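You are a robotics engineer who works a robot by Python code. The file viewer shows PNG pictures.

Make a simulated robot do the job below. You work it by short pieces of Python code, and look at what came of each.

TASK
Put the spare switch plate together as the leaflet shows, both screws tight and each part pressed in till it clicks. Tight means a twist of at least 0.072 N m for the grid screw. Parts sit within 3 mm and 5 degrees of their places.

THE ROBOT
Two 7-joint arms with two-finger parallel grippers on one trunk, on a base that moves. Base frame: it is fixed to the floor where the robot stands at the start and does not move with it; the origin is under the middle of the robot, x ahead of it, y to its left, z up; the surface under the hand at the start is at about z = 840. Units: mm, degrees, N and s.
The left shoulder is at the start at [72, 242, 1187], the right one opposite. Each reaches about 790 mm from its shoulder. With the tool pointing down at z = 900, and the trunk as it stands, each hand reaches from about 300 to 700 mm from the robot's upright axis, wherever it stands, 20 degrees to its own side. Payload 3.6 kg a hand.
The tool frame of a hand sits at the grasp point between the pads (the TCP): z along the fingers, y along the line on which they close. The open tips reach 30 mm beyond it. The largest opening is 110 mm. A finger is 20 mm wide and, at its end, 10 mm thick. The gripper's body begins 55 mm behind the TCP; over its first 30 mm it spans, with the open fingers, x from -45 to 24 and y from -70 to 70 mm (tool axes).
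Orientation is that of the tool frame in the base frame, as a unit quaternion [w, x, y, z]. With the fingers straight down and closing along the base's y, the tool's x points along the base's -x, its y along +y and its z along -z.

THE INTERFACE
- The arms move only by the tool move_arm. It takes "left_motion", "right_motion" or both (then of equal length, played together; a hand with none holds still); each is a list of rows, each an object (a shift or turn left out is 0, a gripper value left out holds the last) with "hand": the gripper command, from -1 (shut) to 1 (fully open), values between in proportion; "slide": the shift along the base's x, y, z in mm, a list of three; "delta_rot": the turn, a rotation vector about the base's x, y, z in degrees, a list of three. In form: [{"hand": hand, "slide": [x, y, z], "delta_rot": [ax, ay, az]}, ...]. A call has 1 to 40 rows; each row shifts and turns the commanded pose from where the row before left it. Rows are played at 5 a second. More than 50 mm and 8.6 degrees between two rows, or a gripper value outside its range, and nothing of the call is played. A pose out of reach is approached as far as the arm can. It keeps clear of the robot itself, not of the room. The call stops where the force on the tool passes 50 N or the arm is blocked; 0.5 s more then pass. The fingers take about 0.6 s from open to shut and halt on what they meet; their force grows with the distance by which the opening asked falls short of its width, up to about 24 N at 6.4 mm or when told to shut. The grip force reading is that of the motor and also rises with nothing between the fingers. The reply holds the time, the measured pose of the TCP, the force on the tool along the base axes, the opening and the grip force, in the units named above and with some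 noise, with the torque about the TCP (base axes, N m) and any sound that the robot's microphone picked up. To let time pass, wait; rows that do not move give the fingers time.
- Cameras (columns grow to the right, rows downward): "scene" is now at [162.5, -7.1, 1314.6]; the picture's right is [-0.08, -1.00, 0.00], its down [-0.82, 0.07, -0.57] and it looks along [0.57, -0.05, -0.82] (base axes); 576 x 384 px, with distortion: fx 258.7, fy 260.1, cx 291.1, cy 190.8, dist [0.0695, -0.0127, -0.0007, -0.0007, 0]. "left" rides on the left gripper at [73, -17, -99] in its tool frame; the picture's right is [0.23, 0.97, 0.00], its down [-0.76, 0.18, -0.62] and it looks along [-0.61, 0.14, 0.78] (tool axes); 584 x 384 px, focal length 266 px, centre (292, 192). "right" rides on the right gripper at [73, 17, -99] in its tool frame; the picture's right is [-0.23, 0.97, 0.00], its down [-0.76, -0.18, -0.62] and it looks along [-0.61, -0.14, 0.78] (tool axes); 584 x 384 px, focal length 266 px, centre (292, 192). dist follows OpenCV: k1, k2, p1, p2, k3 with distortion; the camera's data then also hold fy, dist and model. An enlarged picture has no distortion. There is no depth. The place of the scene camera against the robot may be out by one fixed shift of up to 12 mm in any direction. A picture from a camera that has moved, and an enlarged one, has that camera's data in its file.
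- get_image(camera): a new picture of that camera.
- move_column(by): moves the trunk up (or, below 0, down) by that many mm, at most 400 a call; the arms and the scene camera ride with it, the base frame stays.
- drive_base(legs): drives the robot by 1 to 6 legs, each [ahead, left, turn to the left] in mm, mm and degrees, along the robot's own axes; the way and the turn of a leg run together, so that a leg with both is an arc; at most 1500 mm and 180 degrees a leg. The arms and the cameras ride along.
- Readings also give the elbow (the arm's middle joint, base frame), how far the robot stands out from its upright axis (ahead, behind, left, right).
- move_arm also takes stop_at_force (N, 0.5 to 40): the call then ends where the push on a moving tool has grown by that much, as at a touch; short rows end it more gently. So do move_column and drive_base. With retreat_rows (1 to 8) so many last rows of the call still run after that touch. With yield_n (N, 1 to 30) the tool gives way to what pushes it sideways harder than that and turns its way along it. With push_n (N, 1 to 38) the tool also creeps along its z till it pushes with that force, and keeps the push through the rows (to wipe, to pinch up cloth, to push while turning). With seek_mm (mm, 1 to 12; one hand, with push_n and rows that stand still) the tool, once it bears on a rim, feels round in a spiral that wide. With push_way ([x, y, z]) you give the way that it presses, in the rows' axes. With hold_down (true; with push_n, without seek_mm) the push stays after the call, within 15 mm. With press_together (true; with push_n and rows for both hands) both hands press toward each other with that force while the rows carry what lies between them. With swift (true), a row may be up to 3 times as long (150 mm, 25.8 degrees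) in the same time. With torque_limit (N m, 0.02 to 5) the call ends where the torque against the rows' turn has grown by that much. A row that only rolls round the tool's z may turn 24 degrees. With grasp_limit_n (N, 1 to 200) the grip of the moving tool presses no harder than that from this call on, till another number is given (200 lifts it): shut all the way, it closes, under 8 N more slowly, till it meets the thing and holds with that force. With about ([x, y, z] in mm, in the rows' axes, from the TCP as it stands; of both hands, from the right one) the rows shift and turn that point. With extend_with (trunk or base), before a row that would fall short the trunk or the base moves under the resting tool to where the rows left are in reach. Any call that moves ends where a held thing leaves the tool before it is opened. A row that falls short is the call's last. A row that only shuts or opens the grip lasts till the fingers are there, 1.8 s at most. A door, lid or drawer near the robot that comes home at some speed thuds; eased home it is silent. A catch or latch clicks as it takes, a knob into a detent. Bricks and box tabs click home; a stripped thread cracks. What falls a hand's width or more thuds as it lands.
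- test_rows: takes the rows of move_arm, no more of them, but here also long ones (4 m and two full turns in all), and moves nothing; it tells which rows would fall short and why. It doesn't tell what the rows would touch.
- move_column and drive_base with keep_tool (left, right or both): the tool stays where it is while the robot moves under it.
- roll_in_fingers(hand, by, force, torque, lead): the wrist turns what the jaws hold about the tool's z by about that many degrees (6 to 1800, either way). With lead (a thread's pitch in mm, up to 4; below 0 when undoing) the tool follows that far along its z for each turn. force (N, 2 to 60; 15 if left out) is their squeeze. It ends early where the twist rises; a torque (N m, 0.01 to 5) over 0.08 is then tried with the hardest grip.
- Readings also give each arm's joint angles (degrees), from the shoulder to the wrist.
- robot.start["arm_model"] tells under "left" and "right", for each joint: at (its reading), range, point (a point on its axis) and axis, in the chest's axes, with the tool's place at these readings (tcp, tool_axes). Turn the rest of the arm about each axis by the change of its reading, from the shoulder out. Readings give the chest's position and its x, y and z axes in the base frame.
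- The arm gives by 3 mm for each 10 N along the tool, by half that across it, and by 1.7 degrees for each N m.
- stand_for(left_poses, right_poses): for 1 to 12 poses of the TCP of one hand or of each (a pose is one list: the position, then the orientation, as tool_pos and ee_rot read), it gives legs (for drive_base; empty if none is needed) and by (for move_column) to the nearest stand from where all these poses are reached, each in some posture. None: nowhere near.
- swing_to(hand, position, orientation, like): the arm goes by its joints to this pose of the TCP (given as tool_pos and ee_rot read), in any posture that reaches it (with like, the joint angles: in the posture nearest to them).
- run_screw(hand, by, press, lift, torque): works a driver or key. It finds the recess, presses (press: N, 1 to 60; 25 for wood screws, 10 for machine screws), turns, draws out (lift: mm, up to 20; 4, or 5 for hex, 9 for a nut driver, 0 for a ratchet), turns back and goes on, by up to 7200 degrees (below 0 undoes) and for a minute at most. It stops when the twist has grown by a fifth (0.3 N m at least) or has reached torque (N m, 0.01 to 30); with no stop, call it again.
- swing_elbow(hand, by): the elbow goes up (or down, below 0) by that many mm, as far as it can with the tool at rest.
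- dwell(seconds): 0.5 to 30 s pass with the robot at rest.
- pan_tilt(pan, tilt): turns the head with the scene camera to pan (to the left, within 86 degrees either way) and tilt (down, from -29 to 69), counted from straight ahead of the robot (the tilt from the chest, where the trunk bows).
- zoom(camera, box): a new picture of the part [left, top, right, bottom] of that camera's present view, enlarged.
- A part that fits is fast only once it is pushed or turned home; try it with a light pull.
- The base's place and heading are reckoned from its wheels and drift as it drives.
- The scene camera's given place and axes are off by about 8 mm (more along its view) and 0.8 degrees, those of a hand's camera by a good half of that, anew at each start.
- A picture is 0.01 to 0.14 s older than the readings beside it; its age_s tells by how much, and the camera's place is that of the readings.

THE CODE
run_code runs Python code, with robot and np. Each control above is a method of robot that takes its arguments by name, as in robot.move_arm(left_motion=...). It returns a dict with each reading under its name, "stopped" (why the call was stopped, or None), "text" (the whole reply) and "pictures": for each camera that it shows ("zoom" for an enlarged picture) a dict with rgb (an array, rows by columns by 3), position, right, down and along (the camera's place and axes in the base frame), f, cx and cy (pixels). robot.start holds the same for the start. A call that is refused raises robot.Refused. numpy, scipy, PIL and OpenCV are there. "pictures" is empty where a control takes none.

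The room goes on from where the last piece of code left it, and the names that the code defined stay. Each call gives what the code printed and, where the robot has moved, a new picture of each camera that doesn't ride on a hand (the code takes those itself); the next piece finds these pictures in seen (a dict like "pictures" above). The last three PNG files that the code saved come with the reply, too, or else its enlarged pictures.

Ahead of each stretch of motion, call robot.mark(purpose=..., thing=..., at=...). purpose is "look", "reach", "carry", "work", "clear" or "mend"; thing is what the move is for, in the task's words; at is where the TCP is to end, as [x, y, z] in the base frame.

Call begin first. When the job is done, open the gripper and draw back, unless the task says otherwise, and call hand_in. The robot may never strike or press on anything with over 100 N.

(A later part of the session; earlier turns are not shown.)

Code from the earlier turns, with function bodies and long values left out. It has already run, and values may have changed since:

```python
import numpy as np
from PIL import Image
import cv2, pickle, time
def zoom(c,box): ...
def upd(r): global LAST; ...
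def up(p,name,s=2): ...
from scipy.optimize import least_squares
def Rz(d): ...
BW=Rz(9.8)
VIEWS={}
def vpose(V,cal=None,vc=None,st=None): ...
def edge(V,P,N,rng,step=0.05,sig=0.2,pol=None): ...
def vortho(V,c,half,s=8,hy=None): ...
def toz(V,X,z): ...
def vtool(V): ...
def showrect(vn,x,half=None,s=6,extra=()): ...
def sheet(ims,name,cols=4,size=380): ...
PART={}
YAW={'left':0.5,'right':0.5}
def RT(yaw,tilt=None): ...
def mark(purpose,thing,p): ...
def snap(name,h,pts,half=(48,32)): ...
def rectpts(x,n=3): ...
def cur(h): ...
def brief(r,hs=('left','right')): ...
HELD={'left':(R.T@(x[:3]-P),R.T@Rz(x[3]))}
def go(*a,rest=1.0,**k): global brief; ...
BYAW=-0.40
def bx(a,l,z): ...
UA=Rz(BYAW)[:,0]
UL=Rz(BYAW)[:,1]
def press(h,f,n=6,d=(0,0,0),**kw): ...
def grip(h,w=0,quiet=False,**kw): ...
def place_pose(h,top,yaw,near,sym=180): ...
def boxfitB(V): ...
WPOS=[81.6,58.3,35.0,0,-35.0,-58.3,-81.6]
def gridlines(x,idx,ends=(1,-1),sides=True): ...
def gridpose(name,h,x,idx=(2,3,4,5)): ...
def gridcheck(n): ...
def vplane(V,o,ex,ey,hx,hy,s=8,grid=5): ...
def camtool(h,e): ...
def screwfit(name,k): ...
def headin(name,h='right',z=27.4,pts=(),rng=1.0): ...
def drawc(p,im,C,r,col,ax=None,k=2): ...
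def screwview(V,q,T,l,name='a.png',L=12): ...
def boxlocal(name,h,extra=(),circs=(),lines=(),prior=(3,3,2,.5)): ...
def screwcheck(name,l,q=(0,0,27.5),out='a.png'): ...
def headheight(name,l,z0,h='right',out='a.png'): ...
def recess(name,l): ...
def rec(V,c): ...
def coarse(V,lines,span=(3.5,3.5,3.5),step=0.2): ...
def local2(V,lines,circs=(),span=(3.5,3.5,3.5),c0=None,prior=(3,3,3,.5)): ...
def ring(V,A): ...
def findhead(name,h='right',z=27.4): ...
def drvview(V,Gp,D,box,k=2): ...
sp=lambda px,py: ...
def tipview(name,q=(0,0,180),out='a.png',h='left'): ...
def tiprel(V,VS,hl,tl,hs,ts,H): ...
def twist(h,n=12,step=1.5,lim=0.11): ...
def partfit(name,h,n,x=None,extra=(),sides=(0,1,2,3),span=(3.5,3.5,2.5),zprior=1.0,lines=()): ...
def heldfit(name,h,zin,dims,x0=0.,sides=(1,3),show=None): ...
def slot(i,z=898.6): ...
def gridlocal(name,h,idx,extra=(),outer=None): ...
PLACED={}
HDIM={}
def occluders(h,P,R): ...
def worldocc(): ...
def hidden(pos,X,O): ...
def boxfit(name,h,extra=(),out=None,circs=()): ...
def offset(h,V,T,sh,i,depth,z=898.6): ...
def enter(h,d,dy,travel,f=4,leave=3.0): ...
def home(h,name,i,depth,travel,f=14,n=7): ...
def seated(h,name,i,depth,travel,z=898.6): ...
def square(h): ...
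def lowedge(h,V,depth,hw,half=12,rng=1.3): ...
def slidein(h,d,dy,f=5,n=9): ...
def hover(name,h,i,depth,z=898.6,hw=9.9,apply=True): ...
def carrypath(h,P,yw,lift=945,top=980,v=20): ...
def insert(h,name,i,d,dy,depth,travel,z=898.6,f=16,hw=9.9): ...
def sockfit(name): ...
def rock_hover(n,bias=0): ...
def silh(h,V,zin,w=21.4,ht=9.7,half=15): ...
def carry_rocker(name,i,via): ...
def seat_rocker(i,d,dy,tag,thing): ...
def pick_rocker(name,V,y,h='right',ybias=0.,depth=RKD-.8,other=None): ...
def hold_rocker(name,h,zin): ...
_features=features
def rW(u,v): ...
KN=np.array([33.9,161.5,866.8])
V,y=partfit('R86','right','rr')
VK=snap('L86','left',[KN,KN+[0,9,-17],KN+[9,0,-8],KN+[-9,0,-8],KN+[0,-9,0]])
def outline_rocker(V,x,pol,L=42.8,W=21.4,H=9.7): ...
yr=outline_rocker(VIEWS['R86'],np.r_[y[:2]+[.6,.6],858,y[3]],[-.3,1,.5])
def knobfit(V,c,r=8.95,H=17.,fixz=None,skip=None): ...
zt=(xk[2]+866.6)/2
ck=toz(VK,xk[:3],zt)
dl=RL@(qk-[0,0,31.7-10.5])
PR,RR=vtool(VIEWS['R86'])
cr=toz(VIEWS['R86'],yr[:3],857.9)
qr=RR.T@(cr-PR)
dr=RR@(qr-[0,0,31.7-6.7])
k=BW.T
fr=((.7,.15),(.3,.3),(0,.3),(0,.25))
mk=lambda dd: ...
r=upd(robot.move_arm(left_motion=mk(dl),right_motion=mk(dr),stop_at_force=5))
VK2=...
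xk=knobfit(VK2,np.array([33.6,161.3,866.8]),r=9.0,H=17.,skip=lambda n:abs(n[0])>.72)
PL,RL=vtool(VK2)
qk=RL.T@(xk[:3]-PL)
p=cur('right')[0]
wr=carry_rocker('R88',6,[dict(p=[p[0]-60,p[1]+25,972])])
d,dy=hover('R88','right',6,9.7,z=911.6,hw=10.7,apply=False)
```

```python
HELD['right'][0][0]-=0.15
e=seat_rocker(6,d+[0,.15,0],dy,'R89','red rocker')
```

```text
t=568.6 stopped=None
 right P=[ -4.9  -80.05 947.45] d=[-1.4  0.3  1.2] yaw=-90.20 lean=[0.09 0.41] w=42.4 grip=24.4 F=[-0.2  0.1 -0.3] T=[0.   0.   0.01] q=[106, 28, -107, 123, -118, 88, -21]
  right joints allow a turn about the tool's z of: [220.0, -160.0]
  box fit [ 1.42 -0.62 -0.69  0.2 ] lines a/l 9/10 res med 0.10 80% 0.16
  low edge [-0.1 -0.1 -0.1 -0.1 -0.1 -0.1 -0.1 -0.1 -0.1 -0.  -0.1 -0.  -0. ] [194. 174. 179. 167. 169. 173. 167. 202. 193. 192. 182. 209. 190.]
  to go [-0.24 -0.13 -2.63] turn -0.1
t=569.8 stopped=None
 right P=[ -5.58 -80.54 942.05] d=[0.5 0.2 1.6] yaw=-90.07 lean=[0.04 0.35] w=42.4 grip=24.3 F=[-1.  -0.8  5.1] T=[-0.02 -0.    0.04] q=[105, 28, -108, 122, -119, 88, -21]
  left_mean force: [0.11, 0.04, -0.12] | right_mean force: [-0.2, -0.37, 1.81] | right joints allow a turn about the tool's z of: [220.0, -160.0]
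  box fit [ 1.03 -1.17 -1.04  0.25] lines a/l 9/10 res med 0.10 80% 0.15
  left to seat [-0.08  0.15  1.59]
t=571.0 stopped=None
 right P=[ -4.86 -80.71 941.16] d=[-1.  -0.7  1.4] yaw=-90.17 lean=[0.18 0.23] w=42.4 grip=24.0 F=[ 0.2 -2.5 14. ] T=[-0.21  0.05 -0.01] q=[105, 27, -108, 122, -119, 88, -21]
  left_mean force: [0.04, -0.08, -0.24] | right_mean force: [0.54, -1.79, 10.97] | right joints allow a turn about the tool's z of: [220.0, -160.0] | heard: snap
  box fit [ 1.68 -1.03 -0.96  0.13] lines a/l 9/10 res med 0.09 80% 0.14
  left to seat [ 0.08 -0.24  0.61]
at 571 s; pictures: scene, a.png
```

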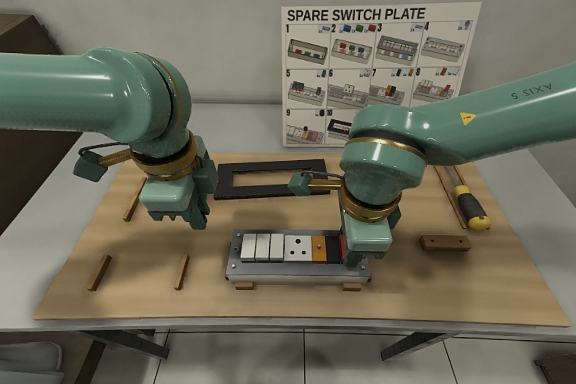

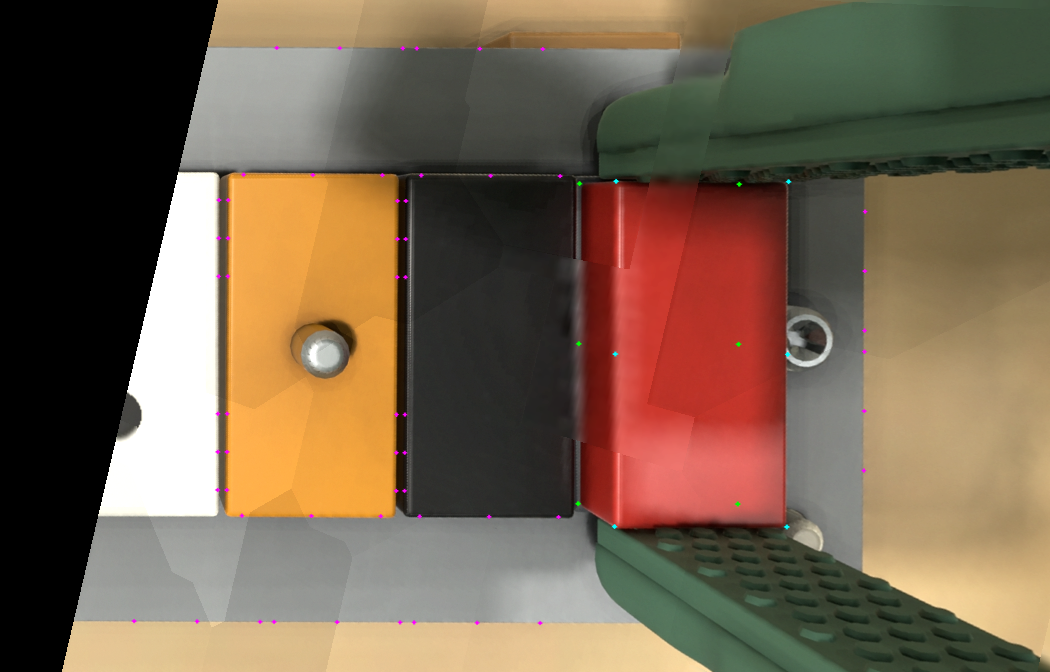

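```python
PLACED[6]=19.3; HDIM['right']=None
P=cur('right')[0]
mark('clear','red rocker',[30,-300,990])
grip('right',55,quiet=True)
HELD['left']=(np.array([-0.25,0,20.5]),RT(-90).T@Rz(0)); HDIM['left']=[(18,18,0,17)]
Pk=slot(4,918.3+7+17)-RT(-90.4)@HELD['left'][0]; print(Pk)
mark('carry','knob',Pk-[0,0,14])
go(right=[dict(p=P+[0,0,34],v=16),dict(p=[30,-300,992])],
   left=[dict(p=[Pk[0]+2,Pk[1]+14,980],yaw=-90.4),dict(p=Pk+[0,0,8],v=12),dict(p=Pk,v=8)],lead={'left':4})
V,T,sh=boxfit('L90','left',extra=[slot(4,918),slot(4,911),slot(4,930)+[0,9,0],slot(4,942)+[0,-9,0]],out='a.png')
d,dy=offset('left',V,T,sh,4,17,z=918.3)
```

```text
t=572.0 stopped=None
 right P=[ -3.27 -80.45 941.29] d=[-1.5  0.7  1. ] yaw=-90.02 lean=[-0.03  0.17] w=54.8 grip=0.1 F=[0.7 0.5 0.3] T=[ 0.01 -0.02 -0.01] q=[105, 27, -108, 122, -119, 88, -21]
  left_mean force: [-0.03, -0.12, 0.12] | right_mean force: [0.02, -0.16, 0.42] | right joints allow a turn about the tool's z of: [220.0, -160.0]
[ -6.1825988  -32.80915317 962.8       ]
t=575.0 stopped=None
 left P=[ -5.86 -33.59 963.61] d=[ 0.7 -0.4 -1.3] yaw=-90.41 lean=[-0.12  0.12] w=17.0 grip=23.7 F=[-0.4  0.   0.3] T=[-0.02  0.03 -0.02] q=[104, 6, -102, 106, 120, -93, 36]
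 right P=[  28.96 -300.72  988.12] d=[-1.6  1.4 -0.3] yaw=-90.11 lean=[-0.06  0.23] w=54.8 grip=0.0 F=[-0.1  0.2 -0.5] T=[-0.05 -0.01 -0.01] q=[120, 67, -116, 124, -116, 95, -63]
  left joints allow a turn about the tool's z of: [240.0, -190.0] | right joints allow a turn about the tool's z of: [240.0, -110.0]
  box fit [ 0.41 -0.28  0.81  0.03] lines a/l 12/8 res med 0.08 80% 0.11
  to go [ 0.17  0.42 -7.  ] turn 0.04
at 575 s; pictures: scene, a.png
```

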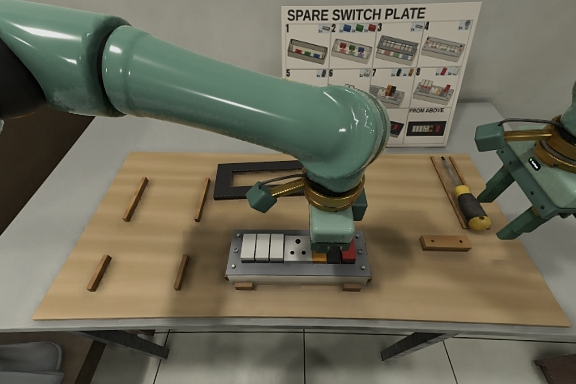

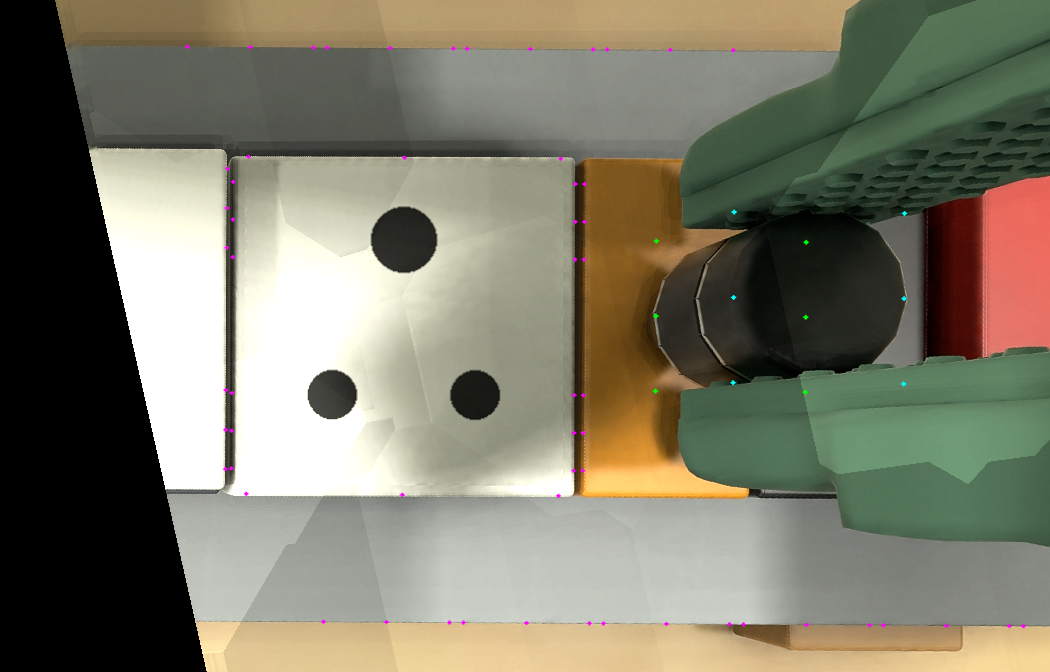

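```python
mark('work','knob',cur('left')[0]+[d[0],d[1],-14.5])
z0=cur('left')[0][2]
r=slidein('left',d,0.,f=5,n=9); time.sleep(.4); e=seated('left','L91',4,17,7.7,z=918.3)
if e[2]<3.5 and np.hypot(e[0],e[1])<1 and 'snap' not in r['text']:
    r=press('left',14,n=5); time.sleep(.5); e=seated('left','L92',4,17,7.7,z=918.3)
```

```text
t=577.2 stopped=None
 left P=[ -5.32 -33.53 949.77] d=[-0.6 -0.5 -1.3] yaw=-90.35 lean=[ 0.06 -0.04] w=17.0 grip=23.9 F=[-0.1 -1.3  3.5] T=[-0.1  -0.03 -0.02] q=[102, 6, -102, 106, 118, -92, 36]
  left_mean force: [0.13, -0.3, 0.53] | right_mean force: [0.01, 0.04, -0.11] | left joints allow a turn about the tool's z of: [240.0, -190.0]
  box fit [ 1.02 -0.62  0.66  0.12] lines a/l 12/6 res med 0.05 80% 0.11
  left to seat [-0.11 -0.13  1.02]
t=578.4 stopped=None
 left P=[ -5.82 -32.38 948.03] d=[ 0.9 -2.5  0.2] yaw=-90.36 lean=[-0.03 -0.11] w=17.0 grip=23.8 F=[-1.1 -0.8 13.6] T=[-0.    0.01  0.01] q=[102, 6, -102, 106, 118, -92, 36]
  left_mean force: [-0.18, -0.44, 10.88] | right_mean force: [0.15, 0.15, 0.15] | left joints allow a turn about the tool's z of: [240.0, -190.0] | heard: snap
  box fit [0.35 0.69 0.52 0.13] lines a/l 10/4 res med 0.09 80% 0.15
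  left to seat [-0.01 -0.33 -0.6 ]
at 578 s; pictures: scene, a.png
```

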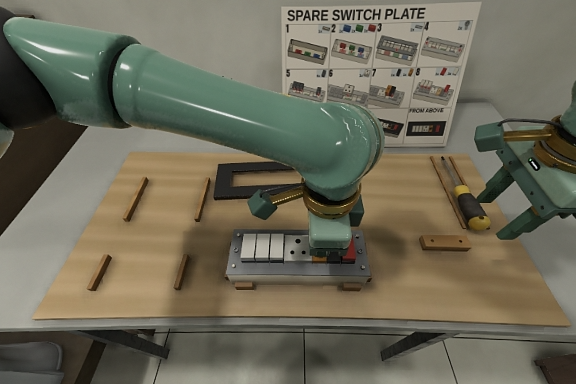

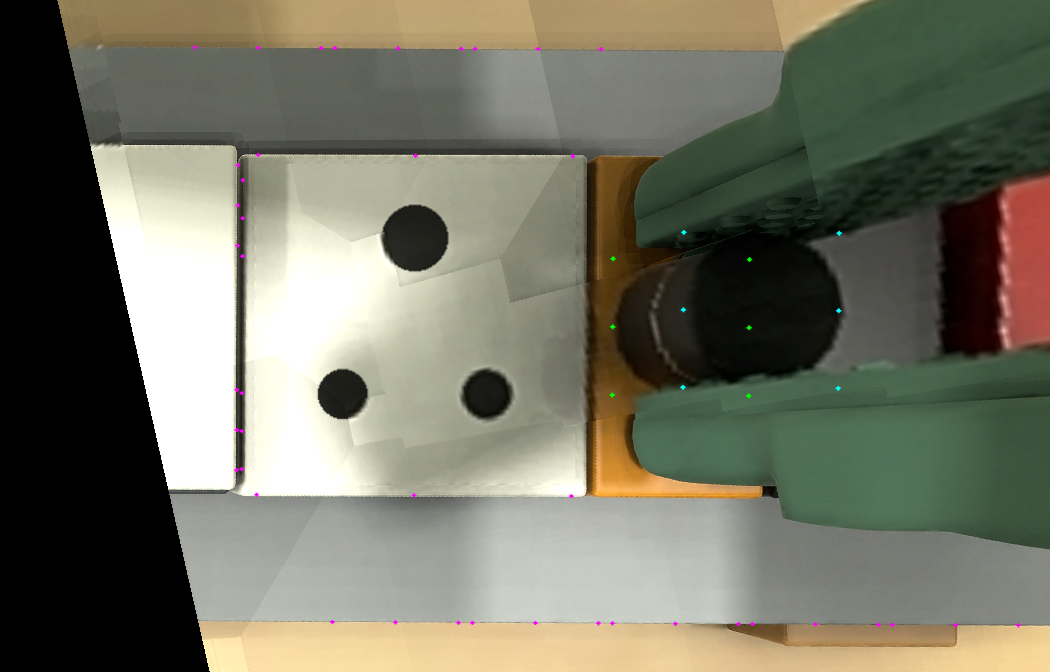

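```python
HDIM['left']=None
P=cur('left')[0]
mark('clear','knob',P+[0,0,28])
grip('left',32,quiet=True)
CV=np.array(PART['cover']); GC=CV[:3]+[0,0,31.7-9.5]; ywc=CV[3]-180
mark('reach','cover plate',GC)
go(left=[dict(p=P+[0,0,30],v=16,w=40),dict(p=[90,12,975],w=85),dict(p=[GC[0]-8,GC[1]-4,940],yaw=ywc,w=110),dict(p=GC+[0,0,34],v=18),dict(p=GC+[0,0,22],v=10)])
def coverlines(x,win=(188.3,46.6),lmin=-95,lmax=75):
    """top edges of plate and window, in pieces; x: centre and yaw of the long axis"""
    Rr=Rz(x[3]); u,v=Rr[:,0],Rr[:,1]; c=np.array(x[:3]); F=[]
    for s in(1,-1):
        for l in np.arange(-120,110,20): F.append((c+u*l+v*s*49.5,c+u*(l+18)+v*s*49.5,v*s))
        for l in np.arange(-90,80,20): F.append((c+u*l+v*s*win[1]/2,c+u*(l+18)+v*s*win[1]/2,-v*s))
        for a in(-20,-6,8): F.append((c+u*s*win[0]/2+v*a,c+u*s*win[0]/2+v*(a+12),-u*s))
        for a in(-45,-27,-9,9,27): F.append((c+u*s*127.7+v*a,c+u*s*127.7+v*(a+17),u*s))
    return F
r=robot.get_image(camera='left'); up(r['pictures']['left'],'a.png')
```

```text
t=579.9 stopped=None
 left P=[ -4.91 -32.97 948.32] d=[ 0.1 -2.2  0.2] yaw=-90.38 lean=[-0.16  0.02] w=32.0 grip=0.0 F=[-1.2 -0.8  0.9] T=[0.02 0.   0.02] q=[102, 6, -103, 106, 118, -92, 36]
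  left_mean force: [-0.46, -0.09, 0.32] | right_mean force: [-0.03, 0.21, -0.15] | left joints allow a turn about the tool's z of: [240.0, -190.0]
t=582.8 stopped=None
 left P=[193.76  59.3  900.62] d=[ 0.6 -0.8 -0.5] yaw=-86.00 lean=[ 0.18 -0.04] w=107.9 grip=0.0 F=[-0.6 -0.2  0.2] T=[0.03 0.01 0.01] q=[91, 11, -97, 65, 116, -95, -3]
  left joints allow a turn about the tool's z of: [170.0, -200.0]
at 583 s; pictures: scene, a.png
```

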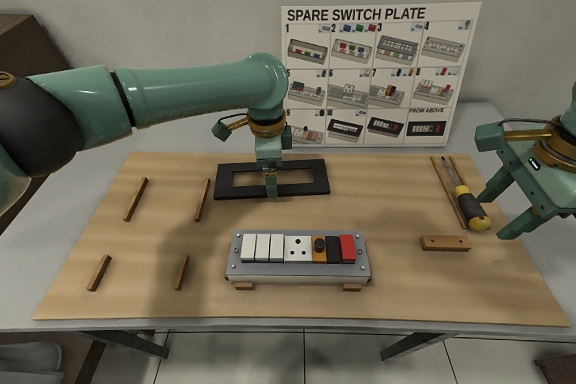

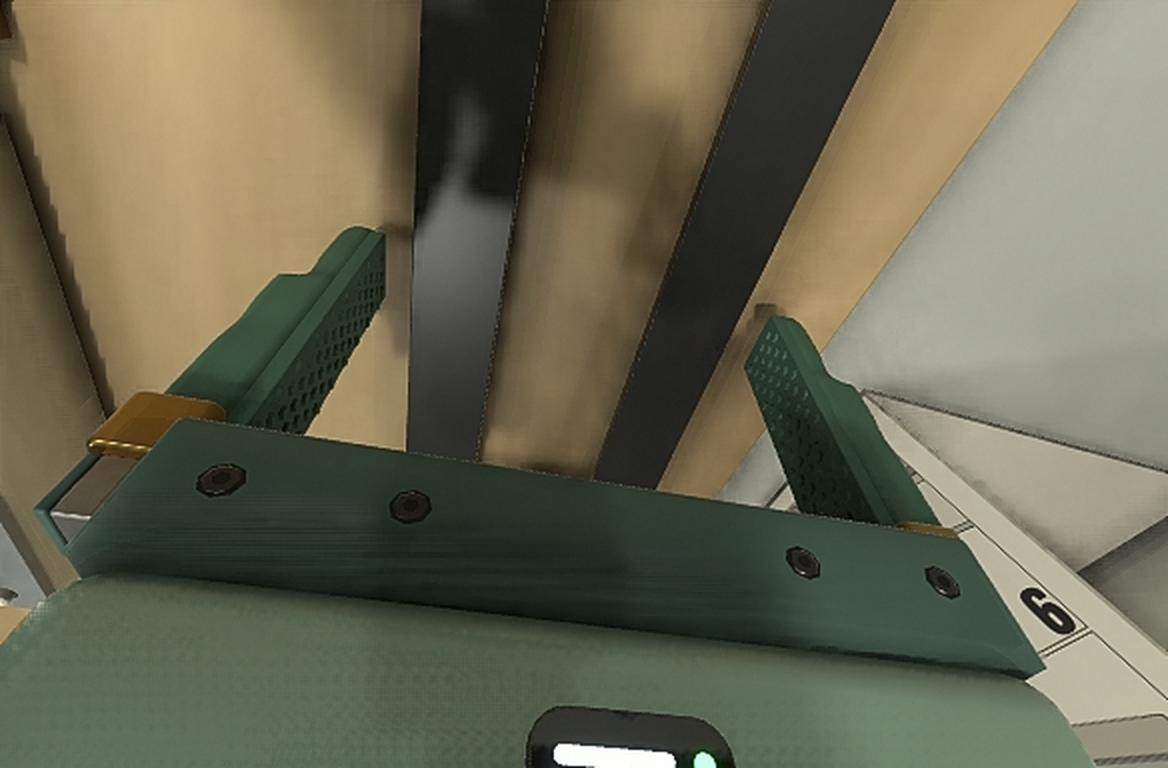

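```python
def coverhand(name,c,yaw,h='left',xr=(-55,62),span=(2.5,.01,2.5),pz=3):
    P,R=cur(h); Rr=Rz(yaw); u,v=Rr[:,0],Rr[:,1]; c=np.array(c,float); pos=P+R@np.array([73,-17,-99.]); O=occluders(h,P,R)
    O=[o for o in O[:5]]
    F=[]
    for s in(1,-1):
        for l in np.arange(-60,60,15):
            for hw,sg in((49.5,1),(23.3,-1)):
                A,B_=c+u*l+v*s*hw,c+u*(l+13)+v*s*hw
                if all(xr[0]<(R.T@(X-P))[0]<xr[1] and not hidden(pos,X+v*s*k,O) for X in(A,B_) for k in(-1,1)): F.append((A,B_,v*s*sg,hw))
    V=snap(name,h,[X for f in F for X in f[:2]])
    return V,F
V,F=coverhand('L93',CV[:3],CV[3])
T,sh=local2(V,[f[:3] for f in F if f[3]>40],span=(2.5,.01,2.5),c0=CV[:3]*[1,1,0],prior=(3,.01,3,1))
yc=np.r_[T(CV[:3]),CV[3]+sh[3],CV[4:]]; P,R=vtool(V); print(yc.round(2),(R.T@(yc[:3]-P)).round(2))
Image.fromarray(np.clip(showrect('L93',yc,half=75,s=6,extra=(np.r_[yc[:4],188.3,46.6],))*1.5,0,255).astype(np.uint8)).save('a.png')
```

```text
local shift [ 0.09  0.   -0.03 -0.04] {'l0': 0.04, 'l1': 0.07, 'l2': -0.3, 'l3': -0.15, 'l4': -0.0, 'l5': -0.0, 'l6': 0.05, 'l7': 0.01, 'l8': -0.02, 'l9': 0.0, 'l10': 0.0, 'l11': 0.0, 'l12': 0.0, 'l13': -0.0}
  coarse [ 0.3 -0.   0.5]
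[194.24  59.16 862.68  93.86 255.37  98.96] [-0.13  0.34 37.94]
at 583 s; pictures: a.png
```

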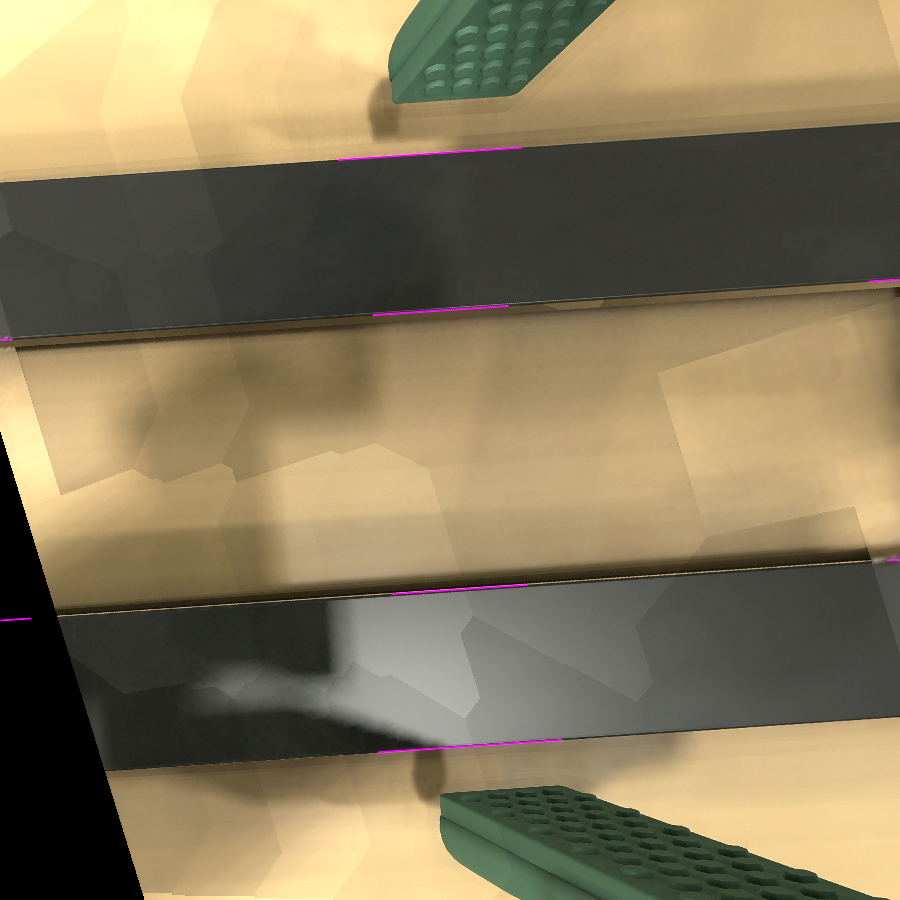

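```python
q=R.T@(yc[:3]-P); dd=R@(q-[0,0,31.7-9.0]); dyaw=yc[3]-180-np.degrees(np.arctan2(-R[0,1],R[1,1])); print(dd,dyaw)
k=BW.T; fr=((.7,.15),(.3,.3),(0,.3),(0,.25))
rows=[{'slide':(k@np.array([dd[0]*f,dd[1]*f,dd[2]*g])).round(3).tolist(),'delta_rot':[0,0,float(dyaw*f)]} for f,g in fr]
r=upd(robot.move_arm(left_motion=rows,stop_at_force=5)); YAW['left']+=dyaw; brief(r,['left'])
if not r['stopped']:
    grip('left',0)
    V,F=coverhand('L94',yc[:3],yc[3])
    T,sh=local2(V,[f[:3] for f in F if f[3]>40],span=(2.5,.01,2.5),c0=yc[:3]*[1,1,0],prior=(3,.01,3,1))
    yc2=np.r_[T(yc[:3]),yc[3]+sh[3],CV[4:]]; P,R=vtool(V); print(yc2.round(2),(R.T@(yc2[:3]-P)).round(2))
    VS=snap('S94','scene',rectpts(yc2,n=4)+[P+[-55,0,-20],P+[-55,0,10]])
    T,sh=local2(VS,[f for f in coverlines(yc2) if abs((f[0]-yc2[:3])@Rz(yc2[3])[:,0])>30],span=(2.5,2.5,2),c0=yc2[:3]*[1,1,0],prior=(3,3,1,1)); print(T(yc2[:3]))
    Image.fromarray(np.clip(vortho(VS,yc2[:3],75,4,145)*1.5,0,255).astype(np.uint8)).save('a.png')
```

```text
[  0.39967938  -0.1186849  -15.2386089 ] -0.13934021692458032
t=584.1 stopped=None
 left P=[193.65  60.72 883.81] d=[ 0.4 -1.4  2.3] yaw=-85.94 lean=[ 0.21 -0.02] w=107.9 grip=0.0 F=[0.2 0.7 0.2] T=[ 0.02 -0.03 -0.02] q=[90, 10, -98, 64, 114, -93, -4]
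  left joints allow a turn about the tool's z of: [170.0, -200.0]
t=585.2 stopped=None
 left P=[193.77  59.44 885.27] d=[ 0.9 -1.2 -0.2] yaw=-86.04 lean=[ 0.12 -0.02] w=98.6 grip=23.9 F=[ 0.2 -0.9 -0.3] T=[-0.02  0.03  0.01] q=[90, 10, -97, 63, 114, -93, -4]
  left_mean force: [0.18, -0.01, -0.16] | right_mean force: [0.0, -0.11, 0.12] | left joints allow a turn about the tool's z of: [170.0, -200.0]
  local shift [-0.09 -0.    0.09 -0.04] {'l0': -0.03, 'l1': -0.05, 'l2': 0.0, 'l3': 0.08, 'l4': -0.01, 'l5': -0.03, 'l6': -0.01, 'l7': 0.04, 'l8': 0.04}
  coarse [-0.3 -0.   0.5]
[193.85  59.15 863.26  93.83 255.37  98.96] [-2.8e-01  1.0e-02  2.2e+01]
  local shift [ 0.09  0.05 -0.14  0.02] {'l0': -0.02, 'l1': -0.02, 'l2': -0.05, 'l3': -0.07, 'l4': -0.02, 'l5': -0.0, 'l6': -0.08, 'l7': -0.05, 'l8': -0.03, 'l9': 0.0, 'l10': 0.0, 'l11': 0.03, 'l12': -0.05, 'l13': -0.07, 'l14': -0.11, 'l15': 0.24, 'l16': 0.14, 'l17': 0.04, 'l18': 0.04, 'l19': 0.01, 'l20': 0.06, 'l21': 0.12, 'l22': -0.02, 'l23': -0.04, 'l24': -0.07, 'l25': -0.02, 'l26': -0.09, 'l27': 0.01, 'l28': 0.03, 'l29': -0.02, 'l30': -0.07, 'l31': 0.07, 'l32': 0.05, 'l33': 0.04, 'l34': 0.02, 'l35': -0.01, 'l36': -0.01, 'l37': 0.1, 'l38': 0.05, 'l39': 0.1, 'l40': -0.02, 'l41': 0.03, 'l42': 0.06, 'l43': 0.06, 'l44': 0.16}
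  coarse [ 1.3 -0.3 -1.2]
[195.24159399  58.90906326 861.92411777]
at 585 s; pictures: scene, a.png
```

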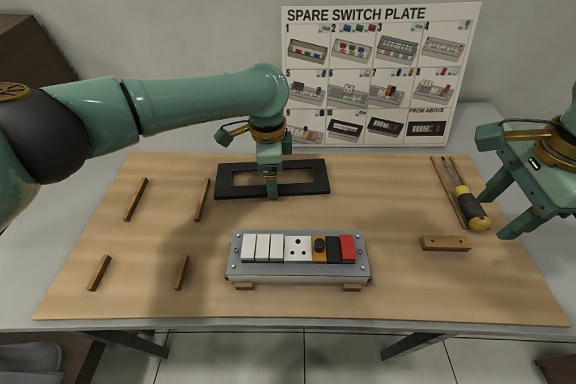

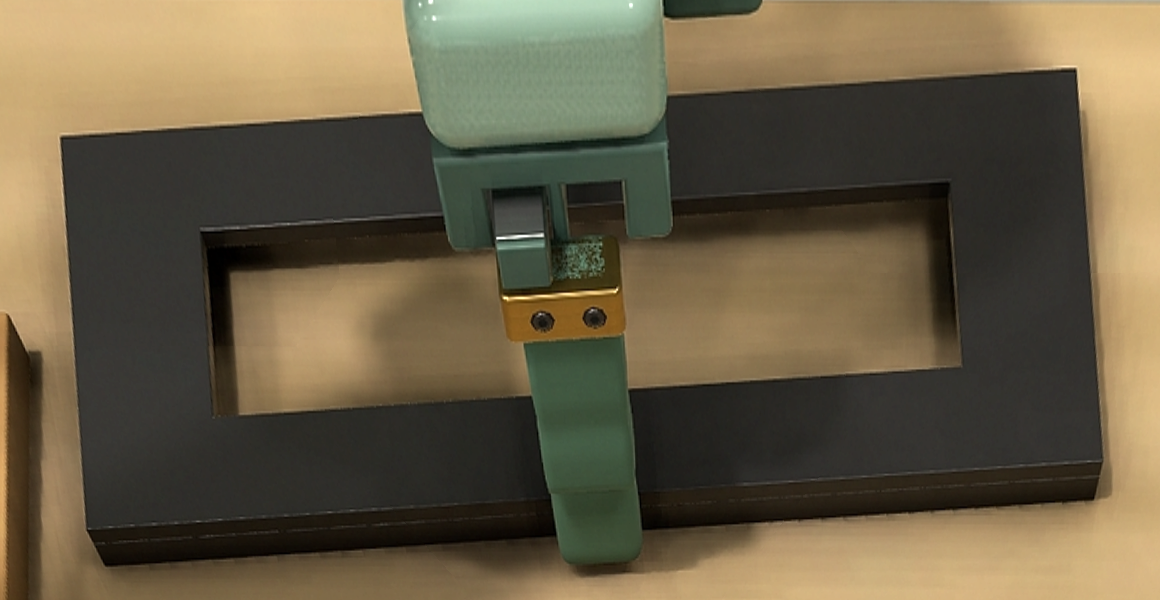

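```python
P,R=vtool(VIEWS['L94']); HELD['left']=(np.array([-0.3,0,22.3]),R.T@Rz(yc2[3])); print(HELD['left'][1].round(4))
Pc,yw=place_pose('left',bx(0,0,928),BYAW+90,-90); print(Pc,yw)
mark('carry','cover plate',Pc-[0,0,18])
go(left=[dict(p=[P[0],P[1],935],v=14),dict(p=[P[0]-50,P[1]-14,982],v=22),dict(p=[Pc[0]+6,Pc[1]+2,982],yaw=yw,v=22),dict(p=Pc+[0,0,14],v=12),dict(p=Pc,v=7)])
r=robot.get_image(camera='left'); up(r['pictures']['left'],'a.png')
z=zoom('scene',[205,185,395,305]); up(z,'b.png')
```

```text
[[ 1.0e+00  2.3e-03 -5.0e-04]
 [ 2.3e-03 -1.0e+00  2.0e-03]
 [-5.0e-04 -2.0e-03 -1.0e+00]]
[ -5.93860285   2.23999675 950.3       ] -90.26683741299318
t=589.4 stopped=None
 left P=[ -7.46   1.57 950.43] d=[ 2.6 -0.9 -0.3] yaw=-90.16 lean=[-0.16 -0.06] w=98.6 grip=24.2 F=[-0.1 -0.4 -0.9] T=[0.01 0.   0.  ] q=[102, 13, -102, 112, 117, -93, 36]
  left joints allow a turn about the tool's z of: [240.0, -190.0]
at 589 s; pictures: scene, a.png, b.png
```

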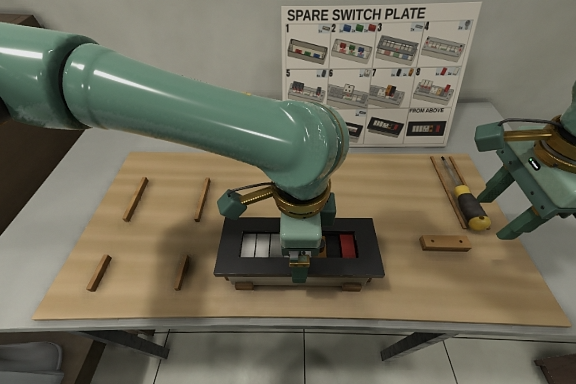

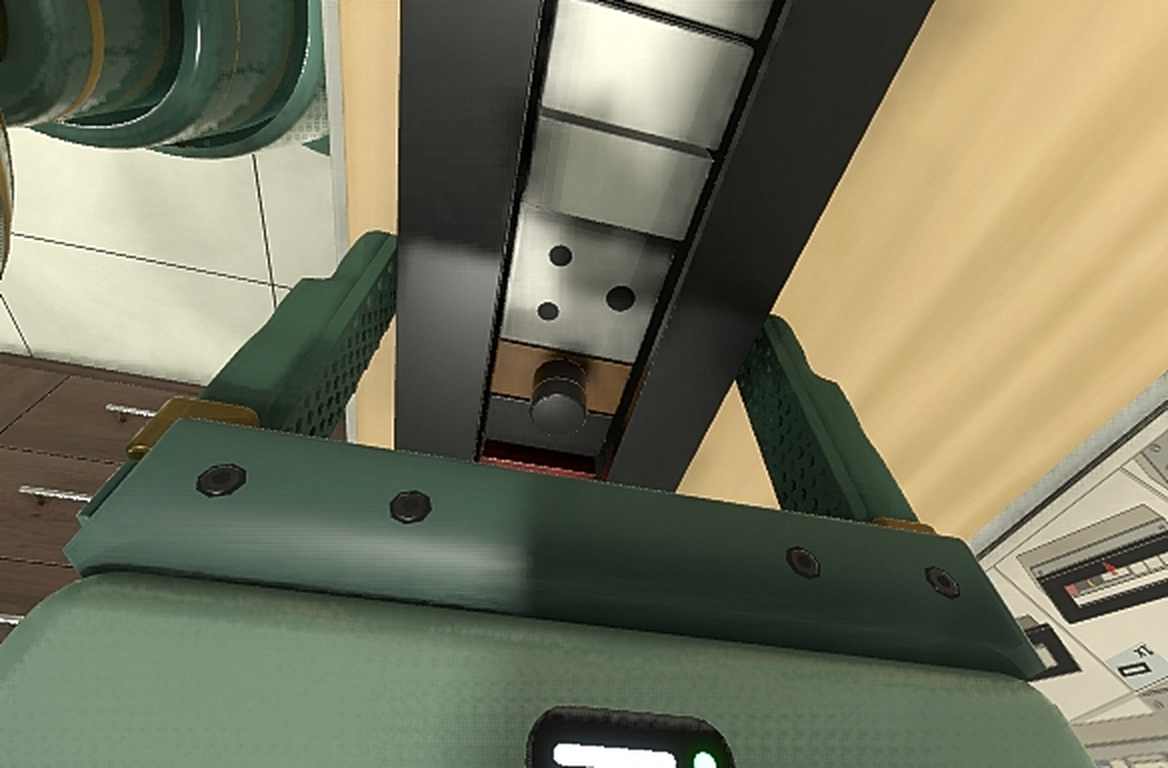

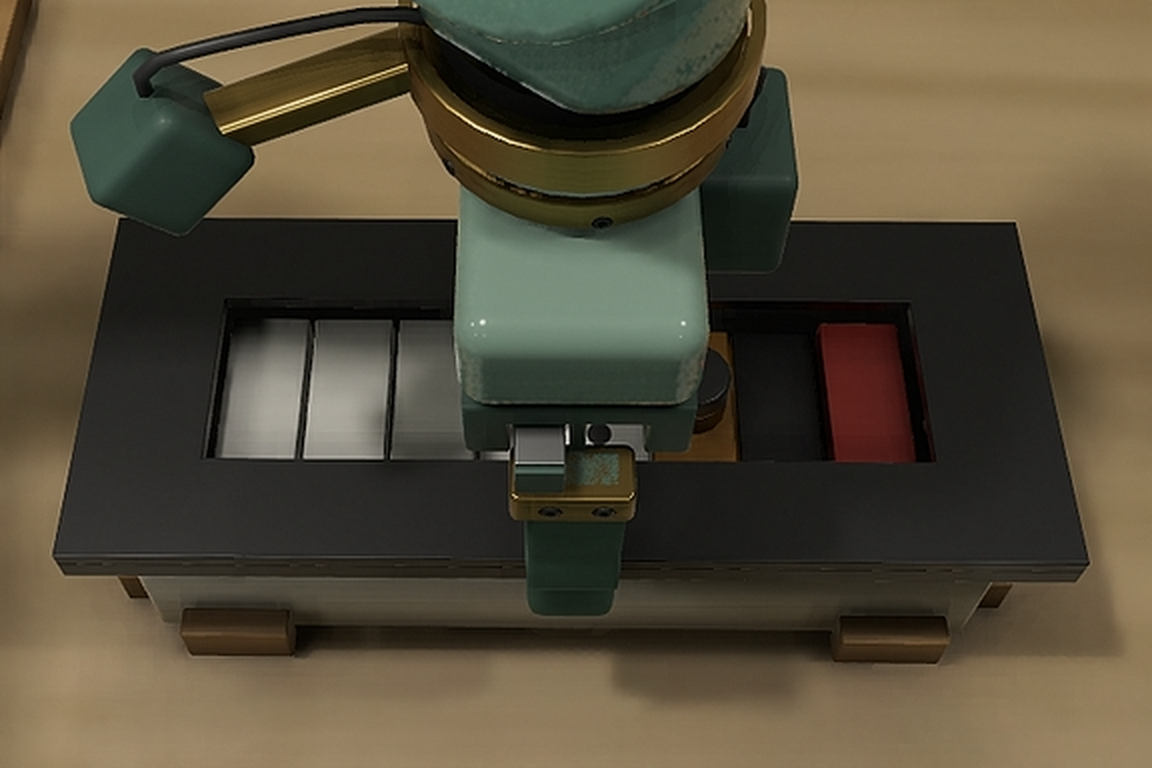

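```python
import io,contextlib
def quiet(f,*a,**k):
    with contextlib.redirect_stdout(io.StringIO()): return f(*a,**k)
ZR=918.1
def cover_offset(tag,show=True):
    h='left'; P,R=cur(h); q,Rr=HELD[h]; c=P+R@q; u=R@Rr[:,0]; yaw=np.degrees(np.arctan2(u[1],u[0]))
    # hand camera
    M=[]
    for i in(1,2):
        for s in(1,-1):
            M.append((bx(21.4*s,WPOS[i]-8,ZR),bx(21.4*s,WPOS[i]+8,ZR),UA*s))
            for a in(-18,2): M.append((bx(a,WPOS[i]+10.7*s,ZR),bx(a+16,WPOS[i]+10.7*s,ZR),UL*s))
    for a in(-18,2): M.append((bx(a,-22.7,910.6),bx(a+16,-22.7,910.6),-UL))
    for l in(-19,-6): M.append((bx(22.35,l,910.6),bx(22.35,l+12,910.6),UA))
    M.append((bx(22.35,-44,910.6),bx(22.35,-26,910.6),UA))
    _,F=coverhand(tag+'h',c,yaw); F=[f[:3] for f in F if f[3]>40]
    V=snap(tag+'h',h,[X for f in F+M for X in f[:2]]); P,R=vtool(V); c=P+R@q
    Tc,sc=quiet(local2,V,F,span=(2.,.01,2.),c0=c*[1,1,0],prior=(3,.01,3,1))
    Tm,sm=quiet(local2,V,M,span=(3.5,3,2.),c0=c*[1,1,0],prior=(3,3,1.5,1))
    dh=Tm(bx(0,0,ZR))-Tc(c); dyh=(BYAW+sm[3])-(yaw-90+sc[3]); print('hand: cover',sc.round(2),'modules',sm.round(2),'to go',dh.round(2),round(dyh,2))
    ims=[]
    def draw(V,c,hx,hy,s,sets):
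        im=np.clip(vortho(V,c,hx,s,hy)*1.7,0,255).astype(np.uint8).copy()
        for FF,T,col in sets:
            for A,B_,N in FF:
                for k in(0,1):
                    X=toz(V,T(A+(B_-A)*k),c[2]); cv2.circle(im,(int(((c[1]+hy-X[1])*s-.5)*16),int(((c[0]+hx-X[0])*s-.5)*16)),22,col,-1,cv2.LINE_AA,4)
        return im
    if show: Image.fromarray(draw(V,c,56,72,7,[(F,Tc,(0,255,255)),(M,Tm,(255,0,255))])).save('a.png')
    # scene camera
    x=np.r_[c,yaw]; FS=[f for f in coverlines(x) if abs(((f[0]+f[1])/2-c)@UL)>45 and not(((f[0]-c)@UL>60) and (f[0]-c)@UA>44 and f[2]@UA>.5)]
    MS=[]
    for i in(0,1,6):
        for s in(1,-1):
            for a in(-10,5): MS.append((bx(a,WPOS[i]+10.7*s,ZR),bx(a+14,WPOS[i]+10.7*s,ZR),UL*s))
        MS.append((bx(21.4,WPOS[i]-8,ZR),bx(21.4,WPOS[i]+8,ZR),UA))
    VS=snap(tag+'s','scene',[X for f in FS+MS for X in f[:2]])
    Tc,sc=quiet(local2,VS,FS,span=(3.5,3,3.),c0=c*[1,1,0],prior=(3,3,3,1))
    Tm,sm=quiet(local2,VS,MS,span=(3.5,3,2.),c0=c*[1,1,0],prior=(3,3,1.5,1))
    ds=Tm(bx(0,0,ZR))-Tc(c); dys=(BYAW+sm[3])-(yaw-90+sc[3]); print('scene: cover',sc.round(2),'modules',sm.round(2),'to go',ds.round(2),round(dys,2))
    if show: Image.fromarray(draw(VS,c,65,138,4.2,[(FS,Tc,(0,255,255)),(MS,Tm,(255,0,255))])).save('b.png')
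    return dh,dyh,ds,dys
o=cover_offset('C95')
```

```text
hand: cover [-0.07 -0.01  0.27  0.04] modules [-0.77 -0.12  1.07  0.08] to go [ 0.88  0.58 -9.23] -0.07
scene: cover [ 1.39  0.49 -0.67  0.02] modules [-0.01  0.65  0.58  0.01] to go [ 0.18  0.84 -8.78] -0.12
at 589 s; pictures: a.png, b.png
```

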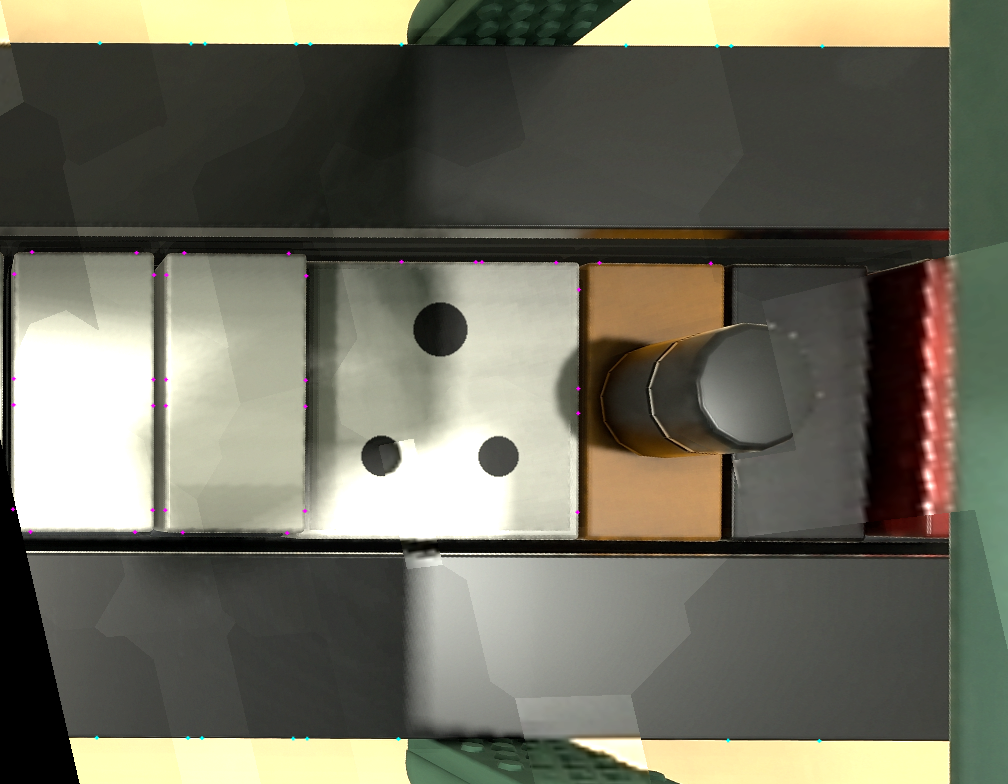

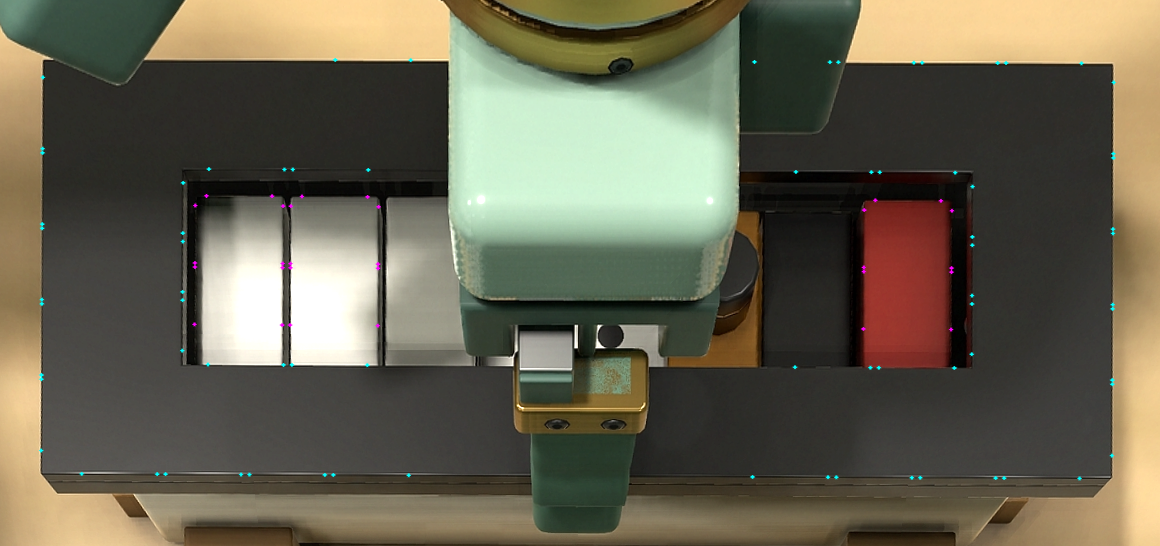

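```python
mark('work','cover plate',cur('left')[0]+[.8,.8,-19])
k=BW.T
rows=[{'slide':(k@np.array([.8,.75,-2.])).round(3).tolist(),'delta_rot':[0,0,-.08]},{'slide':[0,0,-4]},{'slide':[0,0,-4]}]
r=upd(robot.move_arm(left_motion=rows,stop_at_force=4)); time.sleep(1.0); brief(r,['left'])
o=cover_offset('C96')
```

```text
t=590.4 stopped=None
 left P=[ -5.22   2.28 939.97] d=[ 0.4 -0.7 -0.5] yaw=-90.11 lean=[-0.11 -0.16] w=98.6 grip=24.2 F=[ 0.7  0.8 -0.7] T=[-0.    0.01  0.  ] q=[101, 13, -103, 111, 115, -93, 36]
  left joints allow a turn about the tool's z of: [240.0, -190.0]
hand: cover [-0.05 -0.01  0.27  0.06] modules [ 0.46 -0.54  0.81  0.15] to go [-0.16 -0.51  0.96] -0.06
scene: cover [ 0.23  0.89 -0.41 -0.04] modules [0.19 0.62 0.4  0.03] to go [-0.71 -0.24  1.24] -0.09
at 590 s; pictures: scene, a.png, b.png
```

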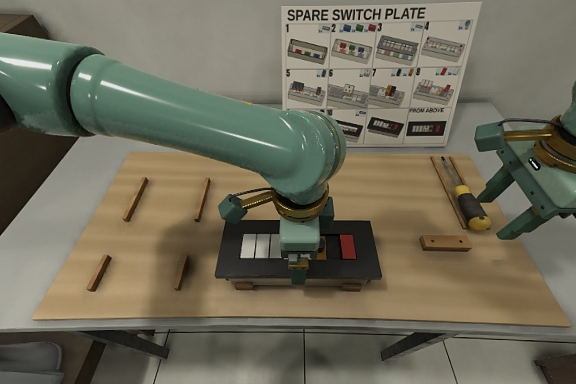

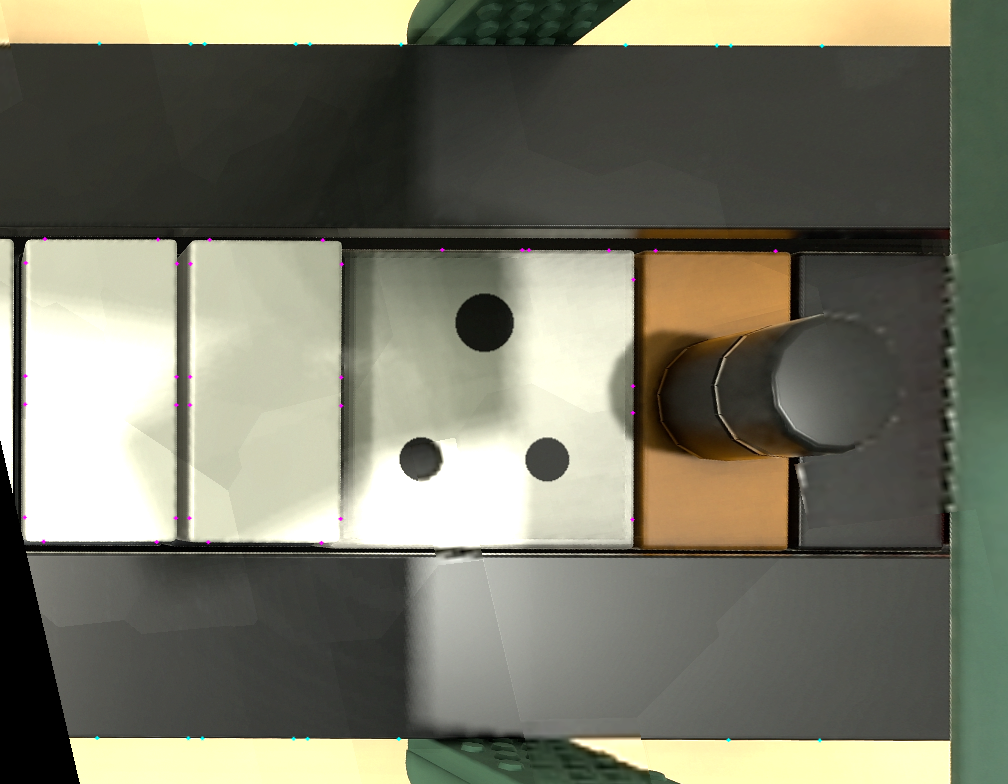

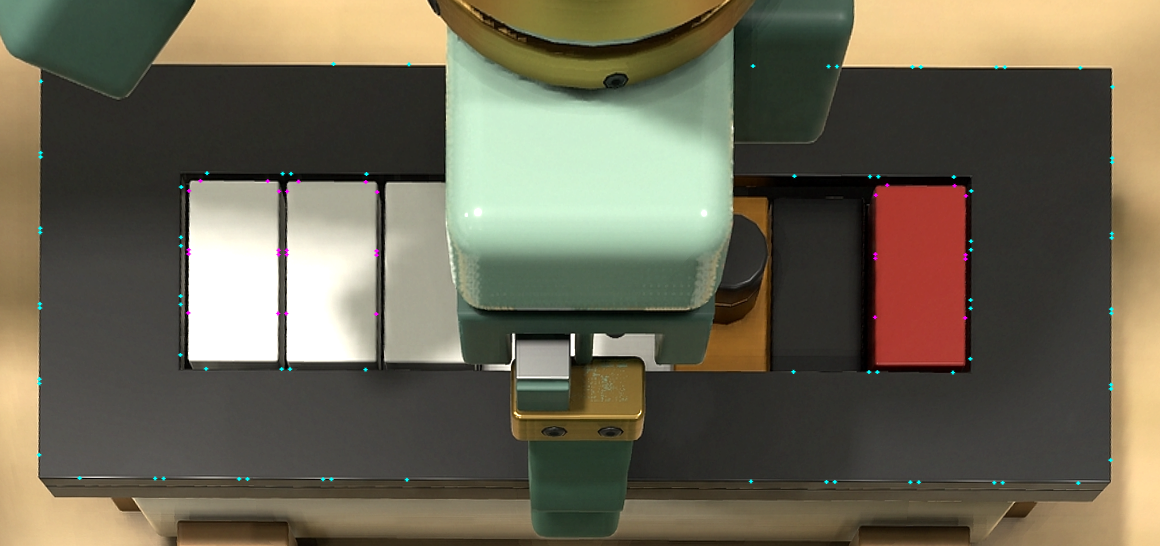

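```python
r=slidein('left',[-.2,-.3],0.,f=5,n=7); time.sleep(.4)
o=cover_offset('C97')
```

```text
t=592.0 stopped=None
 left P=[ -4.77   1.89 932.26] d=[ 0.5 -0.2  1. ] yaw=-90.22 lean=[ 0.13 -0.09] w=98.6 grip=23.7 F=[ 0.9 -0.   7.2] T=[ 0.07 -0.04 -0.02] q=[100, 13, -103, 111, 114, -92, 36]
  left_mean force: [0.24, 0.18, 0.72] | right_mean force: [-0.21, 0.04, 0.12] | left joints allow a turn about the tool's z of: [240.0, -190.0]
hand: cover [ 0.02 -0.01  0.33  0.05] modules [ 1.   -0.41  0.72  0.02] to go [-0.24 -0.01  8.53] -0.08
scene: cover [-0.36  0.74 -0.21  0.09] modules [0.19 0.55 0.43 0.  ] to go [-0.66  0.2   8.78] -0.14
at 592 s; pictures: scene, a.png, b.png
```

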